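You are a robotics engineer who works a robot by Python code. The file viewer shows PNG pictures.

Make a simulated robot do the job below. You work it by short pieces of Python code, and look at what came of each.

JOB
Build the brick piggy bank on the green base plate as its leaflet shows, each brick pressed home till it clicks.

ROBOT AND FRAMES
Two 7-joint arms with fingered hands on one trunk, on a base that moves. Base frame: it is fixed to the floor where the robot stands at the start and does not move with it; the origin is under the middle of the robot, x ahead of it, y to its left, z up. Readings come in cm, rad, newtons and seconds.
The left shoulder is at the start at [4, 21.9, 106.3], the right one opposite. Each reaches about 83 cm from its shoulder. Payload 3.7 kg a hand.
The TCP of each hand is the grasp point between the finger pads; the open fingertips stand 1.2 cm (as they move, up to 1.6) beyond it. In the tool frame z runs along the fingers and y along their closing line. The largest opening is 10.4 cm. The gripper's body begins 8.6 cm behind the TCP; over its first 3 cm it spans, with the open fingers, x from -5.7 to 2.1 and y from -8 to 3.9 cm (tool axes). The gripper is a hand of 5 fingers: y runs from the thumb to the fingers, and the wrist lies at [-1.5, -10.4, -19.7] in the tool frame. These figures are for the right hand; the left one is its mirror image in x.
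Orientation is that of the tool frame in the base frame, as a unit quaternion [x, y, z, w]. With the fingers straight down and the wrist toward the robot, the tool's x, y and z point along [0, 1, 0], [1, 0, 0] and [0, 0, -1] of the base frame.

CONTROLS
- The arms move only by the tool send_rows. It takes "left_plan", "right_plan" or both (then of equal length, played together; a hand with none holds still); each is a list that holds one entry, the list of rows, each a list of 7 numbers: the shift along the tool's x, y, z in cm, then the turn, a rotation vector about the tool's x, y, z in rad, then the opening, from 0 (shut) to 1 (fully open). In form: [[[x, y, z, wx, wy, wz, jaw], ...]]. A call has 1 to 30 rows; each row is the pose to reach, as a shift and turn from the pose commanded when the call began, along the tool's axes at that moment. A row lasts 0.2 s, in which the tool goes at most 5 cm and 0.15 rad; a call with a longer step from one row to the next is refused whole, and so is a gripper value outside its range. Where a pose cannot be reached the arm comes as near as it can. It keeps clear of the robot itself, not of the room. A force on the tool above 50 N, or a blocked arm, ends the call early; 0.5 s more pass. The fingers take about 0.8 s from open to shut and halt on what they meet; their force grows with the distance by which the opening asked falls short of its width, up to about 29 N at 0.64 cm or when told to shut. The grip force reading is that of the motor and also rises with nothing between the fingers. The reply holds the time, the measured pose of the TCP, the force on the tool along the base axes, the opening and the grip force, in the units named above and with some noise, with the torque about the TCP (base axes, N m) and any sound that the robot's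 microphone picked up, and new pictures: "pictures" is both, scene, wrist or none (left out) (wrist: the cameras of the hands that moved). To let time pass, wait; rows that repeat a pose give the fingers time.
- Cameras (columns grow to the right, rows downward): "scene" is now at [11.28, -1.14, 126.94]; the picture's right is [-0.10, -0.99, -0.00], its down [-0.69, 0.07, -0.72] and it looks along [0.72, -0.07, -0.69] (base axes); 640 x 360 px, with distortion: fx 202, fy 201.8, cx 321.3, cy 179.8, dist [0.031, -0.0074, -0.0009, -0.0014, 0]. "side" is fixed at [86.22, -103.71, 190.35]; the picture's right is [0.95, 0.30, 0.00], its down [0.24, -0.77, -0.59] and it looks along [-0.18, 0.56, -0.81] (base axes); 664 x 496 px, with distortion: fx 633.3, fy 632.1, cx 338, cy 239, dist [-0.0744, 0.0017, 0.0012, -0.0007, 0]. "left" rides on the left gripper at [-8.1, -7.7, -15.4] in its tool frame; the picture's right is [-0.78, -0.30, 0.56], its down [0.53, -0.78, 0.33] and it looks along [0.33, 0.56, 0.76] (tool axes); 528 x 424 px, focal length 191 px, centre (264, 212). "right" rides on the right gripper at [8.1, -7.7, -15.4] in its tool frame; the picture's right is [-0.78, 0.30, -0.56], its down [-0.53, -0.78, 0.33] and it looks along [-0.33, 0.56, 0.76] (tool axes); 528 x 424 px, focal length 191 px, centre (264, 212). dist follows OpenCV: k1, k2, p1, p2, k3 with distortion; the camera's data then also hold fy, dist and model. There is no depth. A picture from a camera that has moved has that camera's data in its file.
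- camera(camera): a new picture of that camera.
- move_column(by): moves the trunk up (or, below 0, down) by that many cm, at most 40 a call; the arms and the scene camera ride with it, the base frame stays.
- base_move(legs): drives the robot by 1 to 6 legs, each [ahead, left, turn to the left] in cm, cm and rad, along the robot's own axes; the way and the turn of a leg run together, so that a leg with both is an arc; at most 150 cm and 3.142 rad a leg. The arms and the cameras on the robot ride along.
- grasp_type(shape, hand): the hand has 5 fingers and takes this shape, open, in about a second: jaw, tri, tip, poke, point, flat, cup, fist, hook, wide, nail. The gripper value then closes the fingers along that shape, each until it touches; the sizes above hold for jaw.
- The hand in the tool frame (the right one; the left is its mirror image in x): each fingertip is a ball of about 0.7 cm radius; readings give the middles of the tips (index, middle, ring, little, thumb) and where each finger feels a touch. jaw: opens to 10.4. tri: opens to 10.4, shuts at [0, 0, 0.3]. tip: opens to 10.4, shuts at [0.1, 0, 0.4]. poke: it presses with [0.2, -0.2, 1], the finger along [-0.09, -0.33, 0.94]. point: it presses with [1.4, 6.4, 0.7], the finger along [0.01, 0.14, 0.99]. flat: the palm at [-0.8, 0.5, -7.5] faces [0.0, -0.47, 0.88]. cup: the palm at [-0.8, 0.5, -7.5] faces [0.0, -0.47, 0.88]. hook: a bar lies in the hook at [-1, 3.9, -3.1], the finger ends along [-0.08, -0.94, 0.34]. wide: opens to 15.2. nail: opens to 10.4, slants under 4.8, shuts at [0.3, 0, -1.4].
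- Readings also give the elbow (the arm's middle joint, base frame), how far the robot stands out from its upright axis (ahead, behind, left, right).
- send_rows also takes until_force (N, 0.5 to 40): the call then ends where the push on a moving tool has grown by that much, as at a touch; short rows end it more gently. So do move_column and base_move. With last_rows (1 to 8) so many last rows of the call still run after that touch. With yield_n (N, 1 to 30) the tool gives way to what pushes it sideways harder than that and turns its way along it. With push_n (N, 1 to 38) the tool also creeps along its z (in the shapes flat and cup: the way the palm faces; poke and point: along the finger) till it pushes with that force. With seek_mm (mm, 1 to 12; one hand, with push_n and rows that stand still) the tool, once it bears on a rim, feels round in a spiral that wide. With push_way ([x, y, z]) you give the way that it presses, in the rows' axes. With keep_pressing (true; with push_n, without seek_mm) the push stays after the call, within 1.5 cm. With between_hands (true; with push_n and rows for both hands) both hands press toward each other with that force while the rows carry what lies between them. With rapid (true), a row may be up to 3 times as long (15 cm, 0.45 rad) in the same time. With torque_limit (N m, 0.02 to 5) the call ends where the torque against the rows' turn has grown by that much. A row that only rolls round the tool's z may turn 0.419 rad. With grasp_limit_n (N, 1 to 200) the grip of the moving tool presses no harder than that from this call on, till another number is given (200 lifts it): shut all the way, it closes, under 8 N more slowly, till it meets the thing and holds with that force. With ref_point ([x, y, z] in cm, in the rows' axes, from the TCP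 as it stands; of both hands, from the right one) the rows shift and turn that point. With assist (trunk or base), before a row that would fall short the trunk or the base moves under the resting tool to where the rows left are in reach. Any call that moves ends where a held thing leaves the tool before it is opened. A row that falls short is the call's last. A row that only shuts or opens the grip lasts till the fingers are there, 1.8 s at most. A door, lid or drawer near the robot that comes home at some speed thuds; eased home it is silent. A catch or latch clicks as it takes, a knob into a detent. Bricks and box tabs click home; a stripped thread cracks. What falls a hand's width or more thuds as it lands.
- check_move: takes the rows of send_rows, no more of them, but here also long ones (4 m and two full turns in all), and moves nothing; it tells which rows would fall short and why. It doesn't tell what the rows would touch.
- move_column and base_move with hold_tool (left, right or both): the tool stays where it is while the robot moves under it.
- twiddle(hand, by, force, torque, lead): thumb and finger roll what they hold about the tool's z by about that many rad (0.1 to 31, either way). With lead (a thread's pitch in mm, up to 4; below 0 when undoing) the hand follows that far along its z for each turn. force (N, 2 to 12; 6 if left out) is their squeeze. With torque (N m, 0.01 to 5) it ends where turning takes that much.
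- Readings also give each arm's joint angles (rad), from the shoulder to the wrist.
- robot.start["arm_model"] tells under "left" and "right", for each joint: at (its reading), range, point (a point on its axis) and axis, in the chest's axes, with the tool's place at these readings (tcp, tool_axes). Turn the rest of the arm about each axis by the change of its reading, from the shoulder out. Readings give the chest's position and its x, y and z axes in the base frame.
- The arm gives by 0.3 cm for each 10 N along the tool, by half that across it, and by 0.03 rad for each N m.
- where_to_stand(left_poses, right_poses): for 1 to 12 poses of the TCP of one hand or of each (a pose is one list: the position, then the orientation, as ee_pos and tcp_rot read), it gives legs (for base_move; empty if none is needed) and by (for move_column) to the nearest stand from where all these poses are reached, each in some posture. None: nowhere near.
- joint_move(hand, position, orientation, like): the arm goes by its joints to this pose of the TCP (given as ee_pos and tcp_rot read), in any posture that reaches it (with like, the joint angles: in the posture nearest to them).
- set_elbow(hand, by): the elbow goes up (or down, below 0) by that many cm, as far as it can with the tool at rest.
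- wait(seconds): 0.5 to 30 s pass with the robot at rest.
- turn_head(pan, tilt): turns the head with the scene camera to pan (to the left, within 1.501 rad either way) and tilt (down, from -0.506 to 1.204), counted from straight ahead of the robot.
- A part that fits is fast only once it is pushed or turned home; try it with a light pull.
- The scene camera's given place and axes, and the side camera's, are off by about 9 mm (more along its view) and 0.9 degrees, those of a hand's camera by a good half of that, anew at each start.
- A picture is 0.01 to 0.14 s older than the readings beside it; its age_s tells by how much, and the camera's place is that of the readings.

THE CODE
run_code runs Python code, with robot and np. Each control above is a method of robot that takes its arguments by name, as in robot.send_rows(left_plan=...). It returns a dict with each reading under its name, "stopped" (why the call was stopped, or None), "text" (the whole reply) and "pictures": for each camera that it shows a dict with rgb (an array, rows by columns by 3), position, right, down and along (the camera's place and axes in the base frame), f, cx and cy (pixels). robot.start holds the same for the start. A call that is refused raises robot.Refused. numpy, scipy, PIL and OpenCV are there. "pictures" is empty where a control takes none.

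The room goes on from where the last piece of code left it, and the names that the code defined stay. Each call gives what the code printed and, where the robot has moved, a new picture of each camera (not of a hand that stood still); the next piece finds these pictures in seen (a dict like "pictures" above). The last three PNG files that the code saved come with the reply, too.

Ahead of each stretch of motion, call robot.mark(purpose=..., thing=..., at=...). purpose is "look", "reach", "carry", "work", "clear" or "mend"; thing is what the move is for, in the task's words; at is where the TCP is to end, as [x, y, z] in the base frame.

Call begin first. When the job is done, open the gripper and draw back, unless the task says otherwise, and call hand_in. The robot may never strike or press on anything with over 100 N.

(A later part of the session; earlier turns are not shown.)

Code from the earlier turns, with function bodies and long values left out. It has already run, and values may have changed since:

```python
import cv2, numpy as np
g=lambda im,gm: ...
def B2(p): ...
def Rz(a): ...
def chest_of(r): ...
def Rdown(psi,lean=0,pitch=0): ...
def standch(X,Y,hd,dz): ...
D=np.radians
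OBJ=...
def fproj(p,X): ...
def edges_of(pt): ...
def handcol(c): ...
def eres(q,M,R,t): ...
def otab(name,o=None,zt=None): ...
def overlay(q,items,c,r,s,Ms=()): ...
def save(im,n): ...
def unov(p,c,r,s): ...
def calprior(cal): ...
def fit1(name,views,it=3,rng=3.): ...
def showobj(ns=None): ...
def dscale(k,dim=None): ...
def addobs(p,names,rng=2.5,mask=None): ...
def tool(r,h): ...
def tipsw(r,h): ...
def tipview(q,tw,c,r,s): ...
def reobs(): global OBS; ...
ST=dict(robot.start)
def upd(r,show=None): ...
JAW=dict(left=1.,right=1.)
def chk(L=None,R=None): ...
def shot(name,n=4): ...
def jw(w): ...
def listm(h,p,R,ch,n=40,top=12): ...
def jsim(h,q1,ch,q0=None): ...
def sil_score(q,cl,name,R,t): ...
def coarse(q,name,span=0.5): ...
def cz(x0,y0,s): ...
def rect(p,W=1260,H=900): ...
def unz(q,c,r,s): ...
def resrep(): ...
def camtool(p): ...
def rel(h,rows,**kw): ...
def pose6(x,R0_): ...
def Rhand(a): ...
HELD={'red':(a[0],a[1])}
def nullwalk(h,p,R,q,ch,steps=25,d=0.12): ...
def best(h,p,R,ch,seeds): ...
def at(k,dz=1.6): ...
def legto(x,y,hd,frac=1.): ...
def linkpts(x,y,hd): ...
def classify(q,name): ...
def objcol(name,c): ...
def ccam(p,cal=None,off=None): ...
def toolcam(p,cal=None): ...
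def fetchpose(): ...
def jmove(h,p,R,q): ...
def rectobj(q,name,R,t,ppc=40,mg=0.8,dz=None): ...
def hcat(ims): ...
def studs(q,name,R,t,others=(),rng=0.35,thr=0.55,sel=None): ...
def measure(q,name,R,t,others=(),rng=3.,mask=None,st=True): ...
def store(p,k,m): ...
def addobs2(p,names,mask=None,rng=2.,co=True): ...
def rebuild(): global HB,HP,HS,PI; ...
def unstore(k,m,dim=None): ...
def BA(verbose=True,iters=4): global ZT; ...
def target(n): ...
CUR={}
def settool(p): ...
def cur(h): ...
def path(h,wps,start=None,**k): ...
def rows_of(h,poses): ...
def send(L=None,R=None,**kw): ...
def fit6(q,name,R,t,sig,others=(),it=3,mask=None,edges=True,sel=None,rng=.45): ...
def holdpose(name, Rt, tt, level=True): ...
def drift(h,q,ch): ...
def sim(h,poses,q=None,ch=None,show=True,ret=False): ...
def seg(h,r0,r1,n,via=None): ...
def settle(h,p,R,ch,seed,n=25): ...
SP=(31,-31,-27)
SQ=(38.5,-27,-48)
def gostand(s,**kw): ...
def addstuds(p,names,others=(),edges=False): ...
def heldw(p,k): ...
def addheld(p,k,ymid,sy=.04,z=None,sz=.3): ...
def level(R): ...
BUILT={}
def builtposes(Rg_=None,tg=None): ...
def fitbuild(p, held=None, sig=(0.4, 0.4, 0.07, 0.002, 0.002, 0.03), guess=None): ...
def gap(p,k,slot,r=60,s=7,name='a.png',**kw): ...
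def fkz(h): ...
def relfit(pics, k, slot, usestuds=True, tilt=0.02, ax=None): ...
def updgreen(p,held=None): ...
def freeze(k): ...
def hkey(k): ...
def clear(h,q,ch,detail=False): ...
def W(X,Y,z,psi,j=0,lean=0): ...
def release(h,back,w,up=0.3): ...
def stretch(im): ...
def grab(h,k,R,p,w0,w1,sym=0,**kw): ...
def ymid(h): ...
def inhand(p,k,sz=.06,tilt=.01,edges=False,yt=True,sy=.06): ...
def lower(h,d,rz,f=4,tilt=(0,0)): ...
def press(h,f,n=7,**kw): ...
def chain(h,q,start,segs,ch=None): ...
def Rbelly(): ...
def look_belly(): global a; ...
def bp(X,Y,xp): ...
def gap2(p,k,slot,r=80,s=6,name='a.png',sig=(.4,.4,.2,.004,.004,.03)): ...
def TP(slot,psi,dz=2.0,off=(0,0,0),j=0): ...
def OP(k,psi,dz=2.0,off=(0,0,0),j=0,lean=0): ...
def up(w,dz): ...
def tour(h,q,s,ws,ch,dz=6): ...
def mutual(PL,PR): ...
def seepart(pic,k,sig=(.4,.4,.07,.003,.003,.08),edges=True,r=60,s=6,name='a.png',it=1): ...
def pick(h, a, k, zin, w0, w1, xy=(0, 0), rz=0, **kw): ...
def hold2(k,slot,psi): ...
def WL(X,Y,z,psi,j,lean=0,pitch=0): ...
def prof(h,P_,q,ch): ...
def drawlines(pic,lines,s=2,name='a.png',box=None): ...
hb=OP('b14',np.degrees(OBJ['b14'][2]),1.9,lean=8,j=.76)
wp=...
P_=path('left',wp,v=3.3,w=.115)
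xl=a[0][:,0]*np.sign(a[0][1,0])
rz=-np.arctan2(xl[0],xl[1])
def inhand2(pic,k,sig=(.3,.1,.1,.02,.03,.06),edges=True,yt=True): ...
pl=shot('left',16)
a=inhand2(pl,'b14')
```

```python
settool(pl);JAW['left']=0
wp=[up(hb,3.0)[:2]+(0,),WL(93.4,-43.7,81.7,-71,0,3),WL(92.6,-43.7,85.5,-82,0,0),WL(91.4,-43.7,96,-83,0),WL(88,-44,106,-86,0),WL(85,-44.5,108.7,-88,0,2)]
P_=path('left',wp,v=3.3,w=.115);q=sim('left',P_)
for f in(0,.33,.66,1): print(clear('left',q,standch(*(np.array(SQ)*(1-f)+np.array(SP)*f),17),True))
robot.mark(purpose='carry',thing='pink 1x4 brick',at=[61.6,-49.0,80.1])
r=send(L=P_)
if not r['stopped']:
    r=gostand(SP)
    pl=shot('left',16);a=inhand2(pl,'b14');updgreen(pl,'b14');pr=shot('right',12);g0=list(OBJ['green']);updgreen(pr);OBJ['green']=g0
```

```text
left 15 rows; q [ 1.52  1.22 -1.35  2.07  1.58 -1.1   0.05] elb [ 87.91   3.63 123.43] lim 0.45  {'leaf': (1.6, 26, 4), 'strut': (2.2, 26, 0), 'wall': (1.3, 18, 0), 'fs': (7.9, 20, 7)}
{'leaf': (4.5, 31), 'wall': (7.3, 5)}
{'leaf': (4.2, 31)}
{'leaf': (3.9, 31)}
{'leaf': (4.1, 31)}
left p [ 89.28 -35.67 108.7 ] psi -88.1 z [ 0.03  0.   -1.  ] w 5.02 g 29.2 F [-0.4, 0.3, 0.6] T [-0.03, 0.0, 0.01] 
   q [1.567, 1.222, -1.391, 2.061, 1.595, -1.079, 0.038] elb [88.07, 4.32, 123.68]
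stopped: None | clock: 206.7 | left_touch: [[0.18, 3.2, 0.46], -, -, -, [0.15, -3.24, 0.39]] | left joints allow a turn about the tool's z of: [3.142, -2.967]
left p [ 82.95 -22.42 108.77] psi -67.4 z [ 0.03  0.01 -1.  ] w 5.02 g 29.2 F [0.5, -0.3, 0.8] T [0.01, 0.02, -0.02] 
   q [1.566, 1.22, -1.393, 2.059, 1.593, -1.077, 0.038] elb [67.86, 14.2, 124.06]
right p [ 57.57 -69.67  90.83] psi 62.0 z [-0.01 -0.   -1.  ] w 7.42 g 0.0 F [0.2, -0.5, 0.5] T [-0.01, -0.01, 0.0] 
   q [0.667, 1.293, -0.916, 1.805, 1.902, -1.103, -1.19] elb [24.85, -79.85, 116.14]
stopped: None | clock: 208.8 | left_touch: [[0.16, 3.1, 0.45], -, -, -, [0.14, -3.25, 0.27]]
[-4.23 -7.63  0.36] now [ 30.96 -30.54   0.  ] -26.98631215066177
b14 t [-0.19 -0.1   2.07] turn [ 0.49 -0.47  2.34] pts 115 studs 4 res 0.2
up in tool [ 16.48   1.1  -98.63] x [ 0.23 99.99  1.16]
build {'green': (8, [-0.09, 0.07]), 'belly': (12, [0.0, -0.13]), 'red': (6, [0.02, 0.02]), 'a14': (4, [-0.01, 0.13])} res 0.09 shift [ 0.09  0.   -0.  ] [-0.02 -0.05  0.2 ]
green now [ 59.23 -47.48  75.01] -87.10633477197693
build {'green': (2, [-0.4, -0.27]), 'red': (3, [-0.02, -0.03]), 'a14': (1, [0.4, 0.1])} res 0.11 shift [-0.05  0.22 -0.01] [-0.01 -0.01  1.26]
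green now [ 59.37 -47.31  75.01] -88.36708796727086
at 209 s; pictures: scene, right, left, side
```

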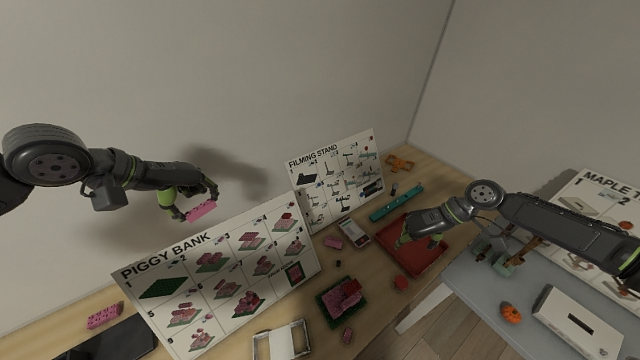

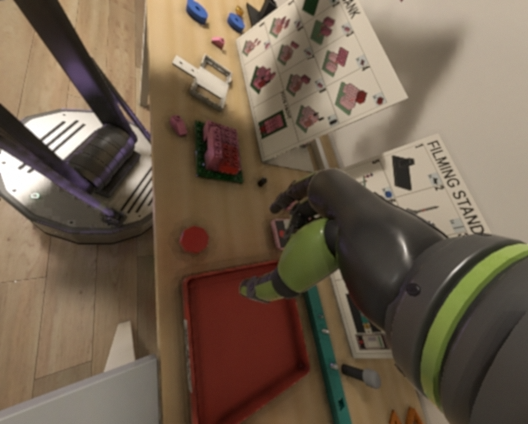

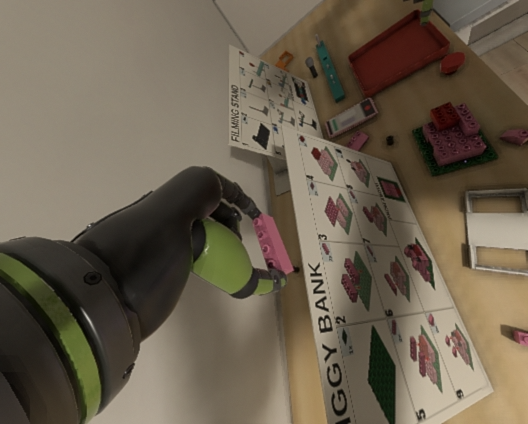

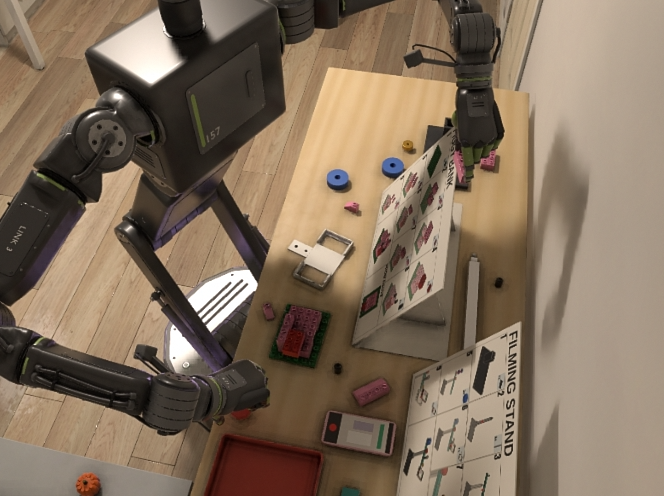

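```python
def frame(x,z):
    z=np.array(z,float);z/=np.linalg.norm(z);x=np.array(x,float);x=x-z*(x@z);x/=np.linalg.norm(x);return np.c_[x,np.cross(z,x),z]
HELD['b14']=(frame(HELD['b14'][0][:,0],[.15,.003,-.989]),np.array([-0.19,-0.08,2.0]))
def hold3(k,slot,psi):
    Rt,tt=target(slot);c=[holdpose(k,Rt@Rz(f),tt,level=False) for f in(0,np.pi)]
    return min(c,key=lambda x:abs((np.arctan2(x[1][1,1],x[1][0,1])-D(psi)+np.pi)%(2*np.pi)-np.pi))
tS,RS=hold3('b14','side2',-87);out=otab('green')[0]@np.array([0,1,0]);print(tS,np.degrees(np.arctan2(RS[1,1],RS[0,1])),RS[:,2])
settool(pl)
P_=path('left',[WL(73,-38,108,-72,0,4),WL(62,-49,96,-82,0,7),(tS+out*.6+[0,0,6],RS,0),(tS+out*.4+[0,0,3.4],RS,0),(tS+out*.35+[0,0,1.3],RS,0)],v=3.6,w=.13)
q,worst,short,lm=sim('left',P_,ret=True);sim('left',[(tS,RS,0)]*25,q=q)
mutual(P_,[(tool(ST,'right')[0],tool(ST,'right')[1],0)]*len(P_))
```

```text
[ 61.6  -49.04  80.21] -87.33790665087443 [ 0.15  0.   -0.99]
left 15 rows; q [ 1.02  0.24 -1.78  1.83  0.43 -0.96  0.7 ] elb [ 72.17 -12.54 107.02] lim 0.24  {'leaf': (4.2, 32, 1), 'self': (7.7, 26, 11), 'strut': (7.3, 5, 14)}
left 25 rows; q [ 0.85  0.26 -1.63  1.8   0.39 -1.    0.53] elb [ 69.31 -11.06 102.87] lim 0.64  {'leaf': (4.2, 5, 0), 'strut': (5.2, 5, 24)}
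between arms [42. 42. 39. 35. 32. 29. 25. 22. 19. 16. 13. 11. 11. 12. 13.]
at 209 s; pictures: none, as the robot has not moved
```

```python
r=send(L=P_);print(ST['left_fingertips'])
pl=shot('left',16);a=inhand2(pl,'b14',sig=(.3,.1,.1,.02,.02,.06));d,rv=gap2(pl,'b14','side2',r=70,s=7,sig=(.4,.4,.15,.003,.003,.03))
```

```text
left p [ 62.16 -48.82  81.84] psi -87.5 z [ 0.15  0.01 -0.99] w 5.02 g 28.6 F [0.5, -0.3, 0.7] T [-0.03, 0.01, 0.0] 
   q [1.054, 0.262, -1.796, 1.855, 0.443, -0.946, 0.717] elb [72.66, -12.1, 107.67]
stopped: None | clock: 212.9 | left_touch: [[0.08, 3.05, 0.44], -, -, -, [0.11, -3.34, 0.27]] | left joints allow a turn about the tool's z of: [0.698, -1.571]
[[0.1, 3.55, 0.32], [0.89, -0.17, -5.81], [2.47, -0.5, -6.52], [3.67, -0.63, -7.0], [0.08, -3.66, 0.3]]
b14 t [-0.17 -0.09  2.05] turn [0.71 0.93 0.27] pts 97 studs 4 res 0.42
up in tool [ 13.38   1.59 -99.09] x [-0.1  99.99  1.59]
build {'green': (13, [0.06, 0.01]), 'belly': (9, [-0.26, 0.07]), 'red': (6, [0.04, -0.08]), 'a14': (4, [0.09, 0.01])} res 0.12 shift [-0.04 -0.19 -0.12] [-0.12  0.08 -0.22]
TO GO (tool axes) [-0.77  0.18  1.37] turn deg [-0.84 -0.7  -0.59] build up in tool [ 14.6   -0.01 -98.93]
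at 213 s; pictures: scene, left, side, a.png
```

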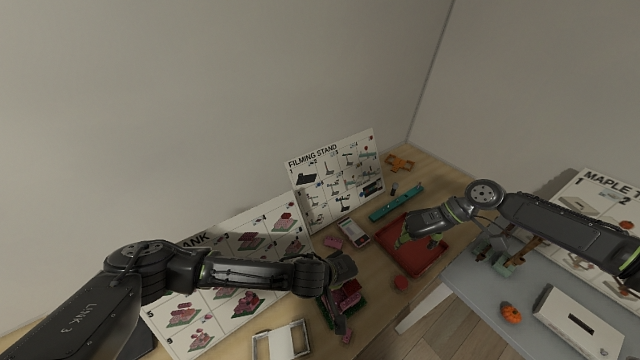

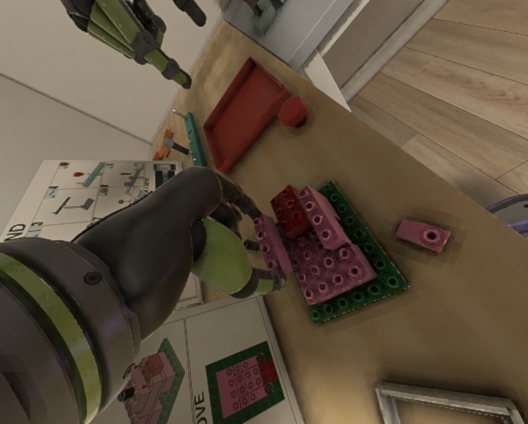

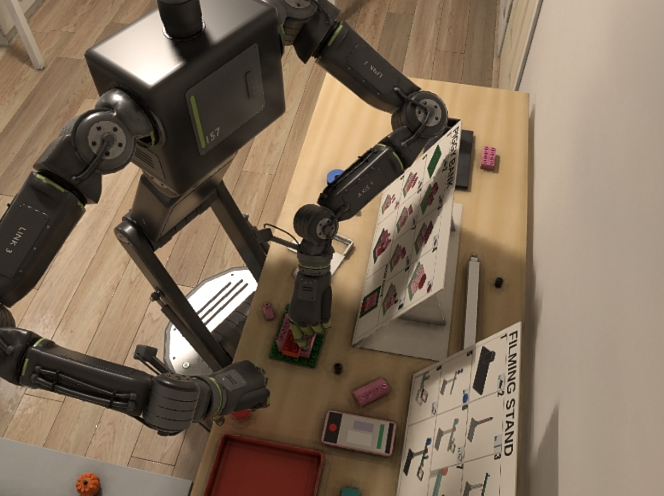

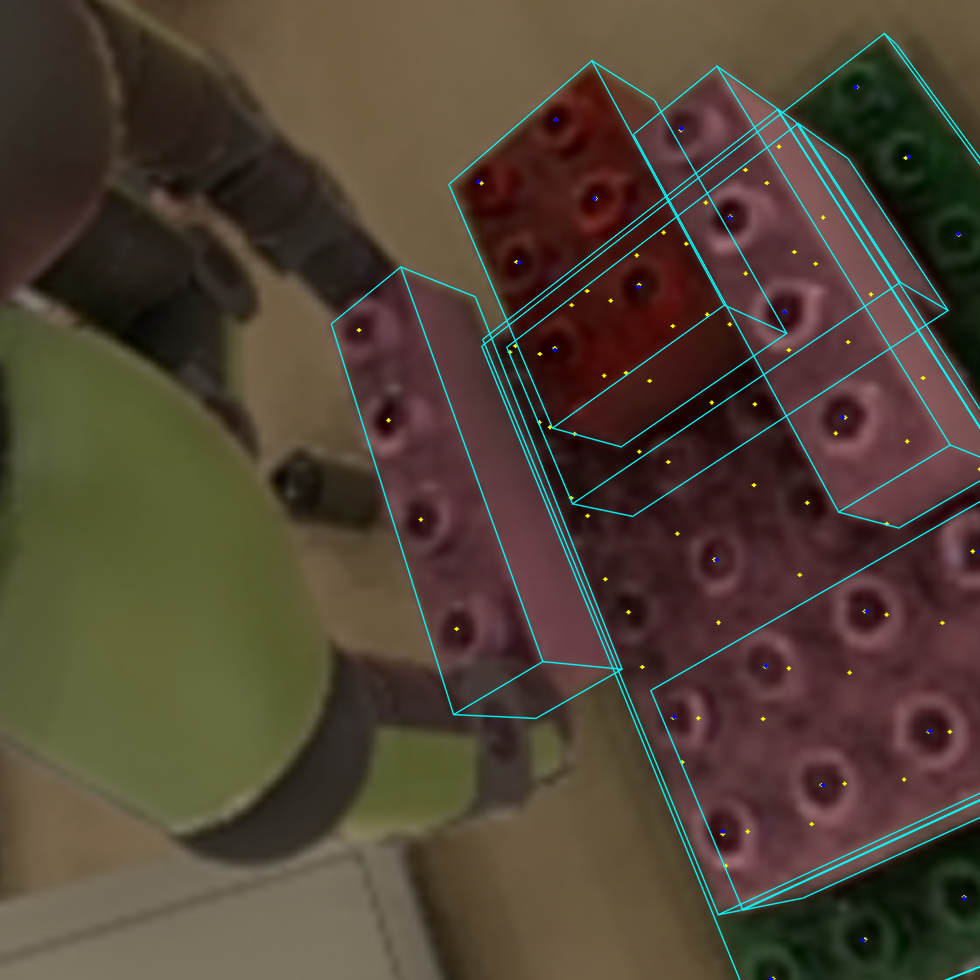

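```python
def lower2(h,d,rv,dn,f=3,bias=(0,0,0)):
    dn=np.array(dn,float)/np.linalg.norm(dn);H=d@dn;lat=d-H*dn+np.array(bias);zs=[z for z in np.arange(H-0.75,H+0.45,0.2) if z>0.05]
    if zs[0]>0.5: zs=[zs[0]*.5]+zs
    z0=fkz(h);r=rel(h,[list(lat+z*dn)+list(rv)+[0] for z in zs],until_force=f);CUR.pop(h,None);print('moved',fkz(h)-z0,'of',round(H,2));return r
dn=np.array([-.146,0,.989])
robot.mark(purpose='work',thing='pink 1x4 brick',at=[float(v) for v in tS])
r=lower2('left',d,rv,dn,bias=(0.03,0,0))
pl=shot('left',16);a=inhand2(pl,'b14',sig=(.3,.1,.1,.02,.02,.06));d,rv=gap2(pl,'b14','side2',r=70,s=7,sig=(.4,.4,.15,.003,.003,.03))
```

```text
left p [ 61.68 -49.2   80.7 ] psi -87.1 z [ 0.14 -0.01 -0.99] w 5.02 g 29.2 F [-0.4, 0.0, 0.0] T [-0.01, -0.03, 0.0] 
   q [1.028, 0.246, -1.808, 1.827, 0.403, -0.927, 0.749] elb [71.96, -12.47, 107.18]
stopped: stopped in row 6 (left hand): the force on the tool changed by as much as was asked; the commanded pose now lies on the row's line, as far along as the tool got | clock: 214.7 | left_touch: [[0.1, 3.12, 0.4], -, -, -, [0.26, -3.16, 0.35]] | left joints allow a turn about the tool's z of: [0.698, -1.571] | stopped in row 6 (left hand): the force on the tool changed by as much as was asked; the commanded pose now lies on the row's line, as far along as the tool got
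moved [-0.58 -0.45 -1.08] of 1.47
b14 t [-0.13 -0.08  2.04] turn [ 0.04 -0.21  0.62] pts 77 studs 4 res 0.17
up in tool [ 13.73   1.81 -99.04] x [-1.19 99.98  1.66]
build {'green': (13, [0.09, -0.0]), 'belly': (9, [-0.25, 0.04]), 'red': (6, [-0.1, -0.05]), 'a14': (4, [0.1, -0.06])} res 0.16 shift [-0.07 -0.08 -0.12] [-0.22  0.01  0.02]
TO GO (tool axes) [-0.09 -0.3   0.44] turn deg [-0.33 -0.01 -0.34] build up in tool [ 13.75   1.15 -99.04]
at 215 s; pictures: scene, left, side, a.png
```

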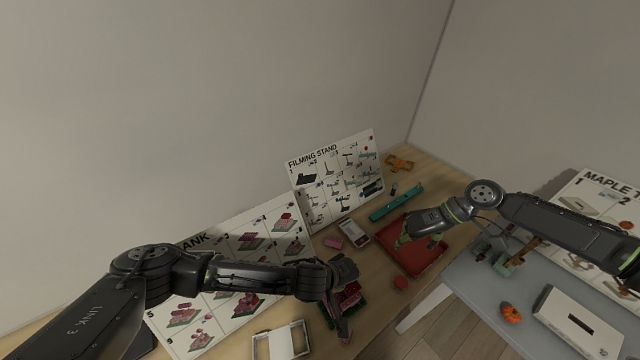

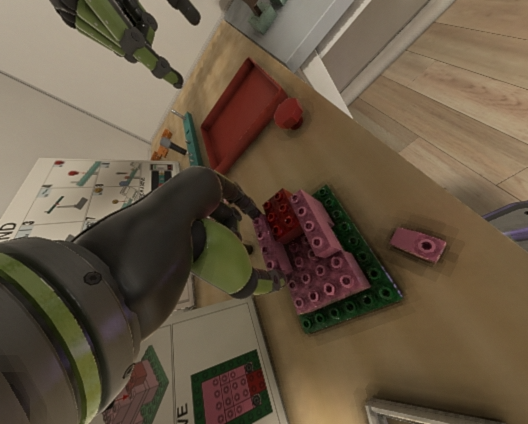

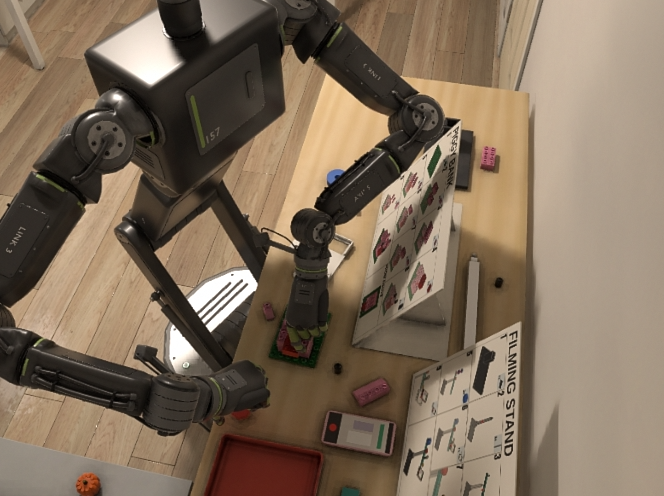

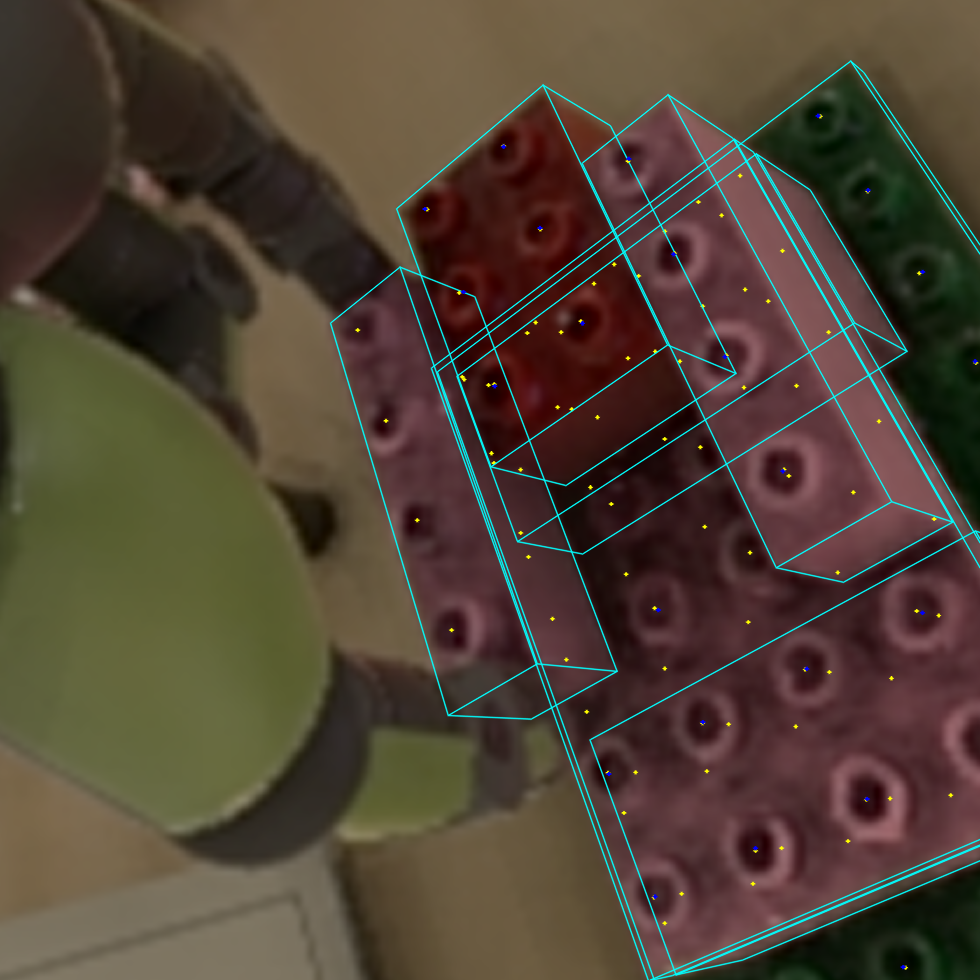

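```python
H=d@dn;lat=d-H*dn;print(H,lat)
z0=fkz('left');r=rel('left',[list(lat*f+z*dn)+[0,0,rv[2],0] for f,z in((.6,-.12),(1,-.1),(1,.05),(1,.2),(1,.35),(1,.5),(1,.65),(1,.8))],until_force=3);CUR.clear();print(fkz('left')-z0)
pl=shot('left',16);a=inhand2(pl,'b14',sig=(.3,.1,.1,.02,.02,.06));d,rv=gap2(pl,'b14','side2',r=70,s=7,sig=(.4,.4,.15,.003,.003,.03))
```

```text
0.45029046057421146 [-0.03 -0.3  -0.  ]
left p [ 61.38 -48.94  80.54] psi -86.4 z [ 0.14 -0.   -0.99] w 4.94 g 28.9 F [1.0, 0.3, -0.8] T [0.03, 0.0, -0.01] 
   q [1.019, 0.253, -1.806, 1.834, 0.391, -0.935, 0.756] elb [71.94, -12.38, 106.88]
stopped: stopped in row 8 (left hand): the force on the tool changed by as much as was asked; the commanded pose now lies on the row's line, as far along as the tool got | clock: 216.7 | left_touch: [[0.17, 3.13, 0.4], -, -, -, [0.09, -3.21, 0.29]] | left joints allow a turn about the tool's z of: [0.698, -1.571] | stopped in row 8 (left hand): the force on the tool changed by as much as was asked; the commanded pose now lies on the row's line, as far along as the tool got
[-0.03  0.29 -0.14]
b14 t [-0.15 -0.08  2.08] turn [ 0.43  0.5  -1.74] pts 70 studs 4 res 0.17
up in tool [ 12.93   2.14 -99.14] x [ 1.87 99.95  2.41]
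build {'green': (13, [0.16, -0.0]), 'belly': (10, [-0.37, -0.03]), 'red': (6, [-0.03, 0.03]), 'a14': (4, [0.07, -0.08])} res 0.15 shift [ 0.02 -0.08 -0.11] [-0.04  0.05 -0.91]
TO GO (tool axes) [-0.03 -0.02  0.26] turn deg [-0.78 -0.5   0.99] build up in tool [ 13.77   1.02 -99.04]
at 217 s; pictures: scene, left, side, a.png
```

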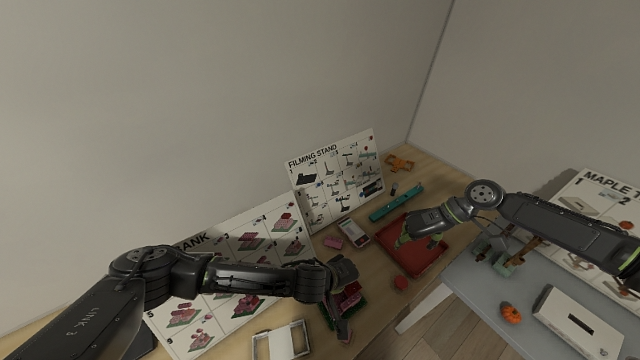

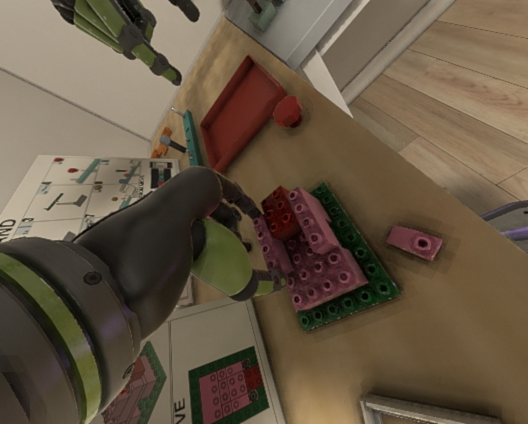

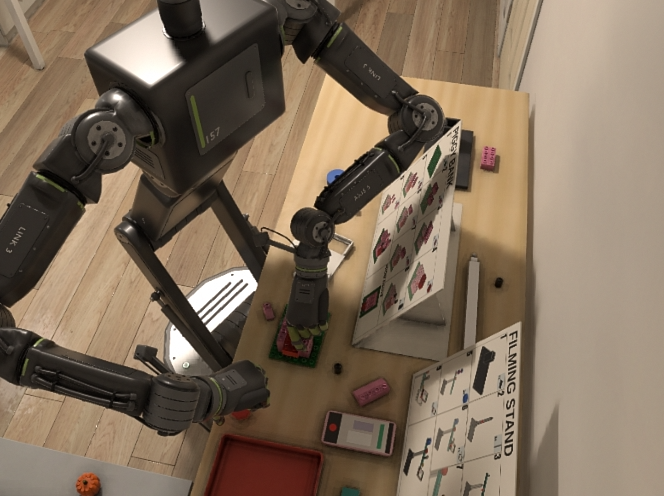

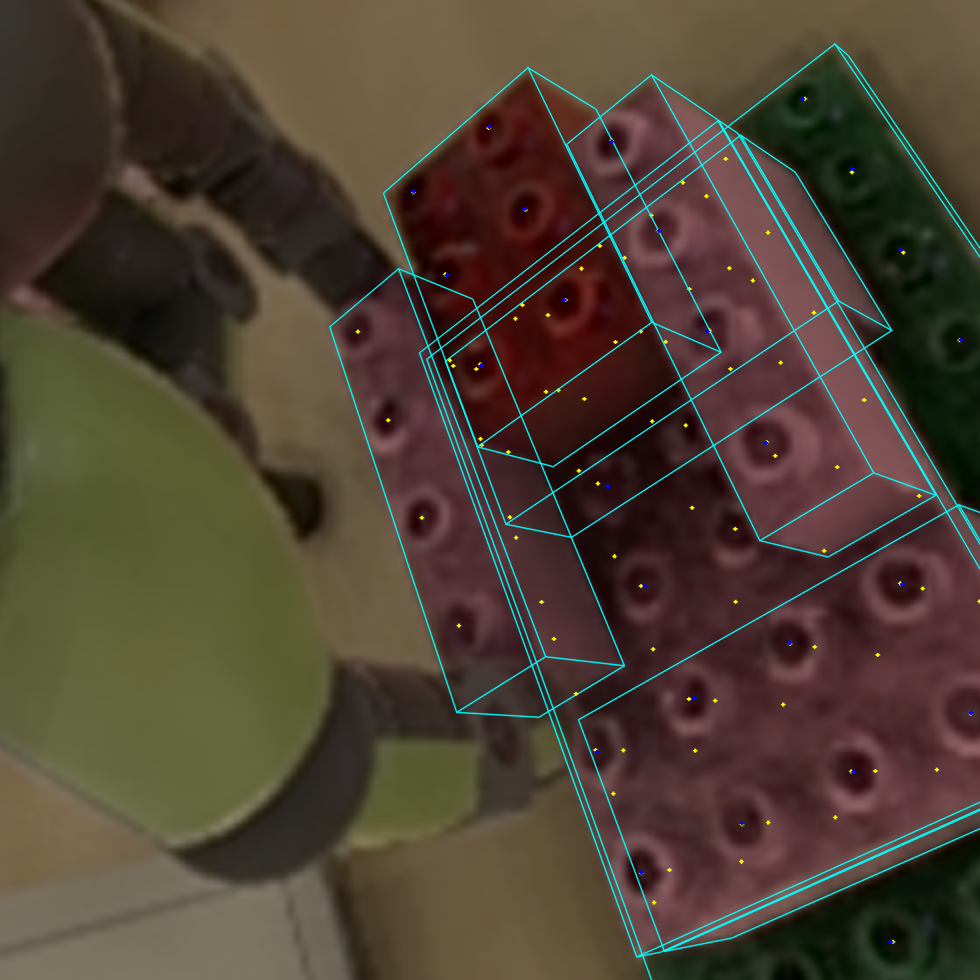

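```python
z0=fkz('left');r=rel('left',[[0,-0.02,0,D(-.4),0,D(0.5),0]]*7,push_n=22,push_way=[float(v) for v in dn]);print(fkz('left')-z0,'HEARD',r.get('heard'));CUR.clear()
pl=shot('left',16);a=inhand2(pl,'b14',sig=(.3,.1,.25,.02,.02,.06));d,rv=gap2(pl,'b14','side2',r=70,s=7,sig=(.4,.4,.3,.006,.006,.03))
```

```text
left p [ 61.24 -49.    79.99] psi -86.9 z [ 0.14 -0.02 -0.99] w 4.94 g 28.9 F [0.7, 2.8, 21.6] T [0.33, -0.04, 0.08] 
   q [1.0, 0.246, -1.808, 1.81, 0.368, -0.911, 0.749] elb [71.77, -12.15, 106.34]
stopped: None | clock: 218.2 | left_mean force: [0.26, 2.62, 16.35] | left_touch: [[0.17, 2.97, 0.29], -, -, -, [0.22, -3.25, 0.2]] | right_mean force: [0.07, 0.04, -0.03] | left joints allow a turn about the tool's z of: [0.524, -1.571] | heard: click
[-0.14 -0.37 -0.7 ] HEARD click
b14 t [-0.03 -0.17  1.93] turn [ 0.9  -1.16  0.43] pts 48 studs 3 res 0.15
up in tool [ 14.91   3.8  -98.81] x [ 1.05 99.91  4.01]
build {'green': (13, [0.06, 0.06]), 'belly': (8, [-0.31, -0.04]), 'red': (6, [-0.06, -0.03]), 'a14': (4, [0.05, -0.11])} res 0.14 shift [-0.41 -0.01 -0.13] [-0.17  0.11 -0.67]
TO GO (tool axes) [-0.07 -0.07 -0.18] turn deg [-0.96  0.51  0.32] build up in tool [ 14.01   2.23 -98.99]
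at 218 s; pictures: scene, left, side, a.png
```

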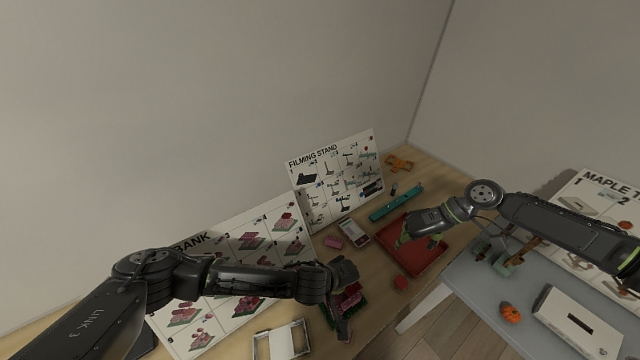

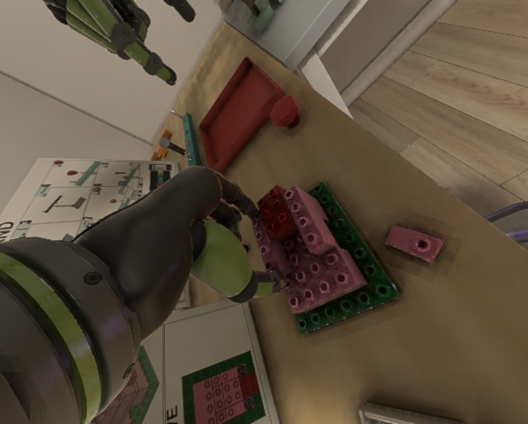

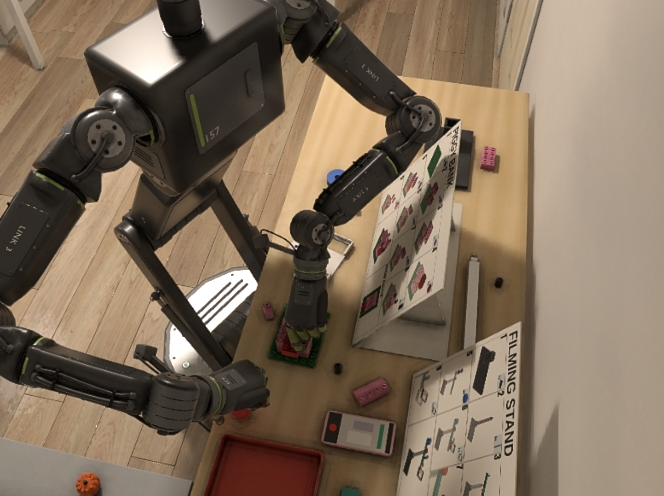

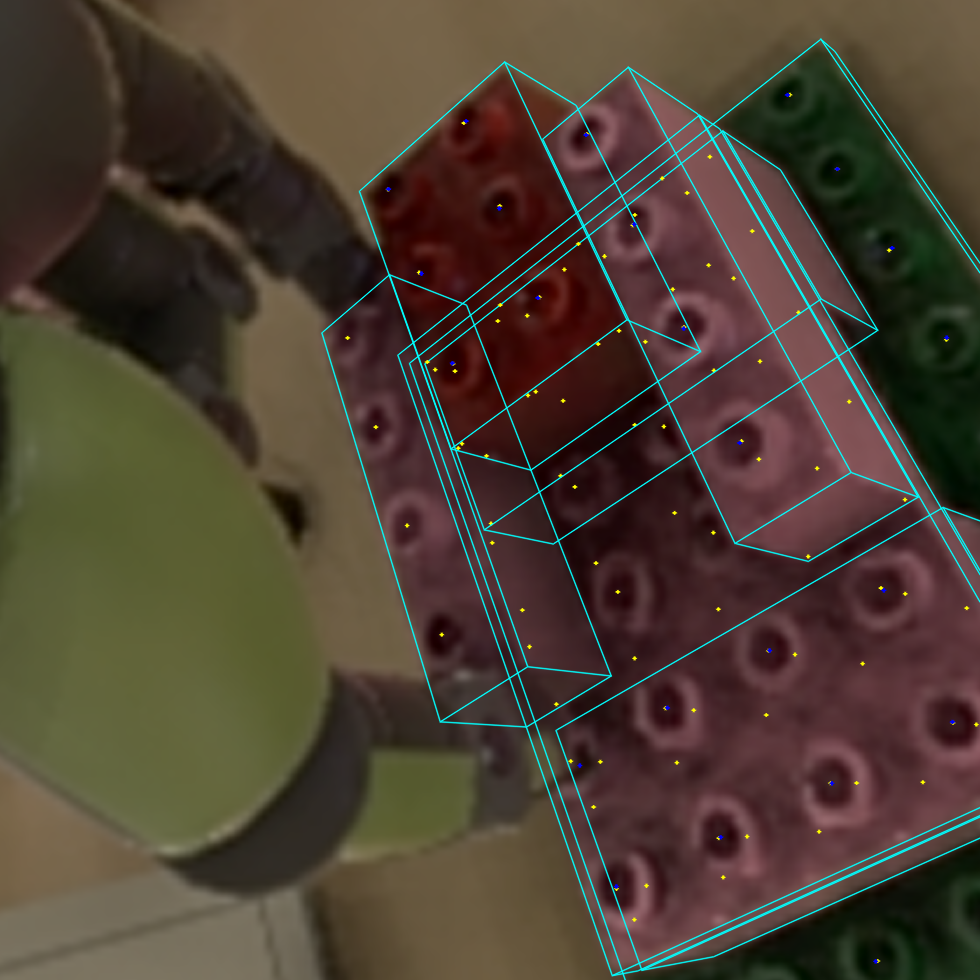

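```python
robot.mark(purpose='clear',thing='pink 1x4 brick',at=[61.5,-49,82])
r=rel('left',[list(-dn*z+np.array(o))+[0,0,0,j] for z,o,j in((.55,(0,-.03,0),0),(.85,(0,-.05,0),0),(1.1,(0,-.05,0),jw(7.3)),(2.9,(0.1,-.05,0),jw(7.5)))]);CUR.clear();BUILT['b14']='side2'
pl=shot('left',16);updgreen(pl);updgreen(pl);settool(pl);pr=shot('right',12);settool(pr)
a=seepart(pr,'slope',r=45,s=8,name='b.png')
ch=chest_of(ST);c0=cur('left')
wA=OP('A',np.degrees(OBJ['A'][2]),2.0,j=.55)
PL=path('left',[(c0[0]+[0.3,0,4],Rdown(D(-84),D(6)),.72),W(62,-48,97,-72,.7),W(74,-35,108,-48,.65),W(86,-13,106,-18,.6),W(89.5,2,94,2,.55),up(wA,3.2)],v=4.2,w=.135)
ps_=np.degrees(OBJ['slope'][2])-90;wS=OP('slope',ps_,1.6,off=(-0.1,0,0),j=.78)
PR=path('right',[(wS[0]+[-4,-4,10],Rdown(D(50)),.78),up(wS,3.4)],v=3,w=.12)
print(len(PL),len(PR));PR=[(cur('right')[0],cur('right')[1],JAW['right'])]*(len(PL)-len(PR))+PR
qa=sim('left',PL);qs=sim('right',PR);mm=mutual(PL,PR);sim('left',[wA]*8,q=qa);sim('right',[wS]*8,q=qs)
```

```text
left p [ 61.44 -49.    81.89] psi -86.9 z [ 0.14 -0.01 -0.99] w 7.58 g 0.0 F [0.5, -0.7, -0.6] T [-0.01, 0.0, -0.03] 
   q [1.03, 0.265, -1.789, 1.869, 0.403, -0.949, 0.742] elb [72.11, -11.49, 107.23]
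stopped: None | clock: 219.5 | left joints allow a turn about the tool's z of: [0.698, -1.571]
build {'green': (13, [0.05, 0.01]), 'belly': (9, [-0.24, -0.06]), 'red': (6, [0.08, 0.0]), 'a14': (4, [0.09, -0.04]), 'b14': (4, [-0.13, 0.02])} res 0.14 shift [-0.18 -0.15 -0.13] [-0.14 -0.07  0.87]
green now [ 59.03 -47.33  75.11] -87.98503120413329
build {'green': (13, [0.05, -0.01]), 'belly': (9, [-0.24, -0.05]), 'red': (6, [0.07, 0.0]), 'a14': (4, [0.09, -0.02]), 'b14': (4, [-0.14, 0.03])} res 0.13 shift [ 0.01  0.01 -0.1 ] [-0.1  -0.06  0.02]
green now [ 59.03 -47.34  75.11] -88.01672726268082
few points slope
slope t [-10.54  22.37  15.73] turn [0.01 0.01 2.18] pts 1 studs 0 res 0.03
slope at [ 77.25 -54.86  75.03] yaw 132.5
26 12
left 26 rows; q [ 1.02  1.55 -1.85  1.58  0.44 -0.32  1.49] elb [ 58.46  20.36 121.7 ] lim 0.19  {'leaf': (3.0, 31, 13), 'strut': (7.9, 5, 0), 'wall': (6.6, 20, 21), 'post': (3.5, 29, 25)}
right 26 rows; q [ 0.79  0.56 -1.1   1.38  1.26 -0.87 -0.54] elb [ 42.77 -71.01 104.52] lim 0.71  {'leaf': (5.7, 20, 24), 'fs': (4.5, 32, 25)}
between arms [12. 11. 12. 15. 19. 22. 26. 29. 33. 36. 39. 42. 42. 42. 42. 42. 42. 42. 41. 41. 41. 41. 41. 40. 40. 40.]
left 8 rows; q [ 0.83  1.47 -1.74  1.49  0.24 -0.29  1.71] elb [ 59.86  19.49 119.85] lim 0.71  {'leaf': (6.7, 26, 0), 'post': (1.9, 25, 0), 'wall': (7.5, 20, 0)}
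right 8 rows; q [ 0.75  0.52 -1.1   1.28  1.27 -0.81 -0.63] elb [ 42.92 -69.78 103.3 ] lim 0.92  {'leaf': (6.3, 15, 0), 'fs': (3.2, 18, 0)}
at 219 s; pictures: scene, left, side, b.png
```

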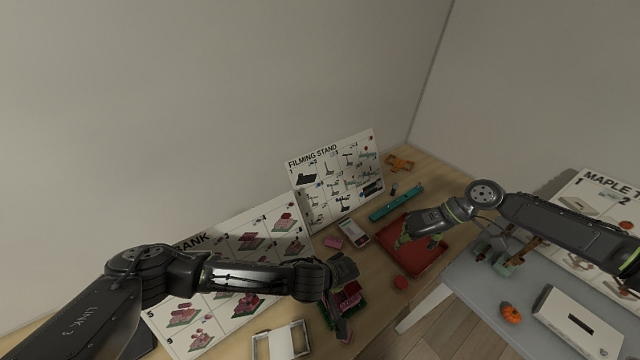

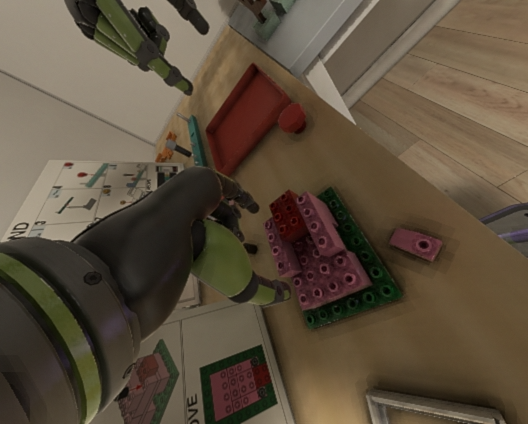

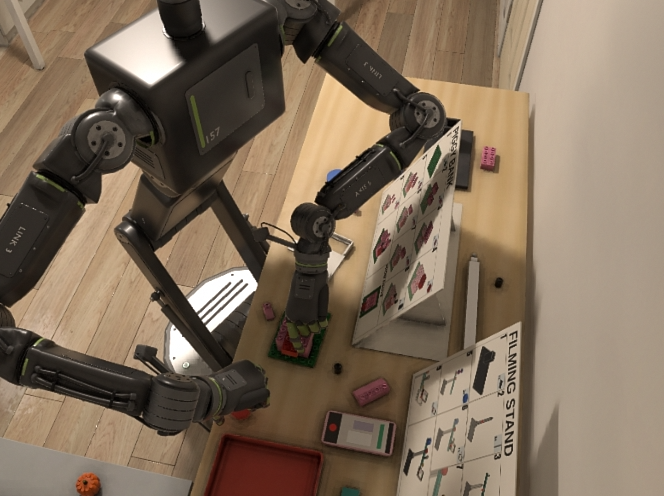

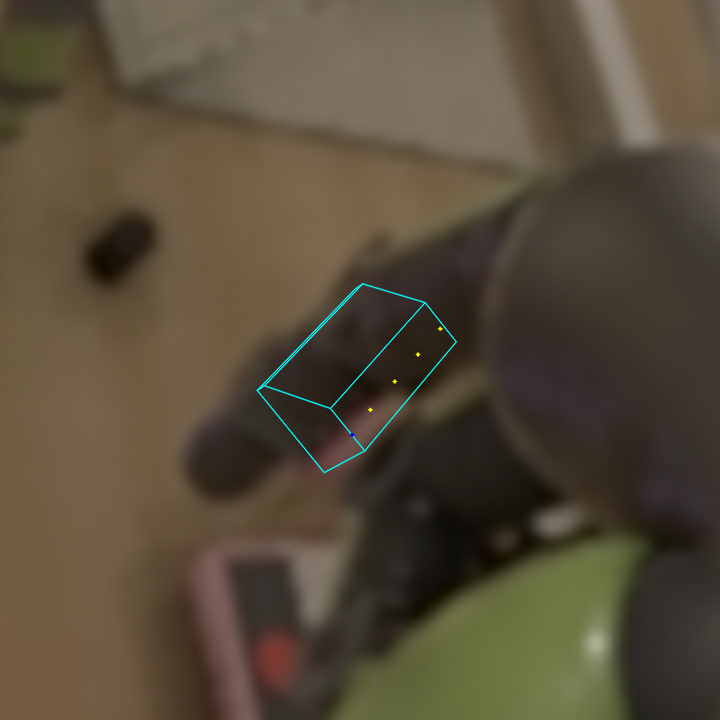

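```python
OBJ['slope']=[76.69,-55.08,D(134.8)]
ps_=np.degrees(OBJ['slope'][2])-90;wS=OP('slope',ps_,1.6,off=(-0.1,0,0),j=.78)
PR=path('right',[(wS[0]+[-4,-4,10],Rdown(D(50)),.78),up(wS,3.4)],v=3,w=.12);PR=[(cur('right')[0],cur('right')[1],JAW['right'])]*(len(PL)-len(PR))+PR
sim('right',PR)
robot.mark(purpose='reach',thing='pink 2x4 slope and pink 2x4 brick',at=[float(v) for v in wS[0]])
r=send(L=PL,R=PR)
r=upd(robot.grasp_type(shape='tri',hand='left'),['left']);JAW['left']=1
pr=shot('right',16);aS=seepart(pr,'slope',r=60,s=6,name='b.png')
pl=shot('left',16);aA=seepart(pl,'A',r=60,s=6,name='a.png',sig=(.4,.4,.12,.003,.003,.08))
```

```text
right 26 rows; q [ 0.78  0.57 -1.09  1.39  1.29 -0.88 -0.6 ] elb [ 42.48 -71.24 104.58] lim 0.71  {'leaf': (5.4, 20, 25), 'fs': (5.0, 32, 25)}
left p [88.18 13.39 80.13] psi 3.9 z [-0.  0. -1.] w 5.69 g 0.1 F [-0.2, -0.8, -0.4] T [0.0, -0.03, -0.01] 
   q [1.014, 1.55, -1.833, 1.587, 0.485, -0.335, 1.433] elb [58.3, 20.78, 121.79]
right p [ 76.62 -54.95  80.  ] psi 45.1 z [ 0. -0. -1.] w 7.78 g 0.0 F [-0.2, -0.3, 0.3] T [0.03, -0.02, 0.0] 
   q [0.791, 0.588, -1.103, 1.408, 1.299, -0.88, -0.593] elb [42.01, -71.83, 104.77]
stopped: None | clock: 225.9 | left joints allow a turn about the tool's z of: [0.175, -2.967] | right joints allow a turn about the tool's z of: [3.491, -1.396]
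left p [88.18 13.4  80.12] psi 3.9 z [-0.  0. -1.] w 9.48 g 0.1 F [0.1, -0.7, -0.3] T [-0.04, 0.0, -0.02] 
   q [1.014, 1.55, -1.833, 1.587, 0.485, -0.335, 1.433] elb [58.3, 20.78, 121.79]
stopped: None | clock: 226.8
slope t [0.12 0.   5.06] turn [-0.03 -0.03 -0.13] pts 123 studs 4 res 0.34
slope at [ 76.55 -55.12  74.99] yaw 134.9
A t [ 0.1  -0.41  5.04] turn [-0.01  0.   -0.31] pts 146 studs 8 res 0.25
A at [87.68 13.69 75.1 ] yaw 4.6
at 227 s; pictures: scene, right, left, side, b.png, a.png
```

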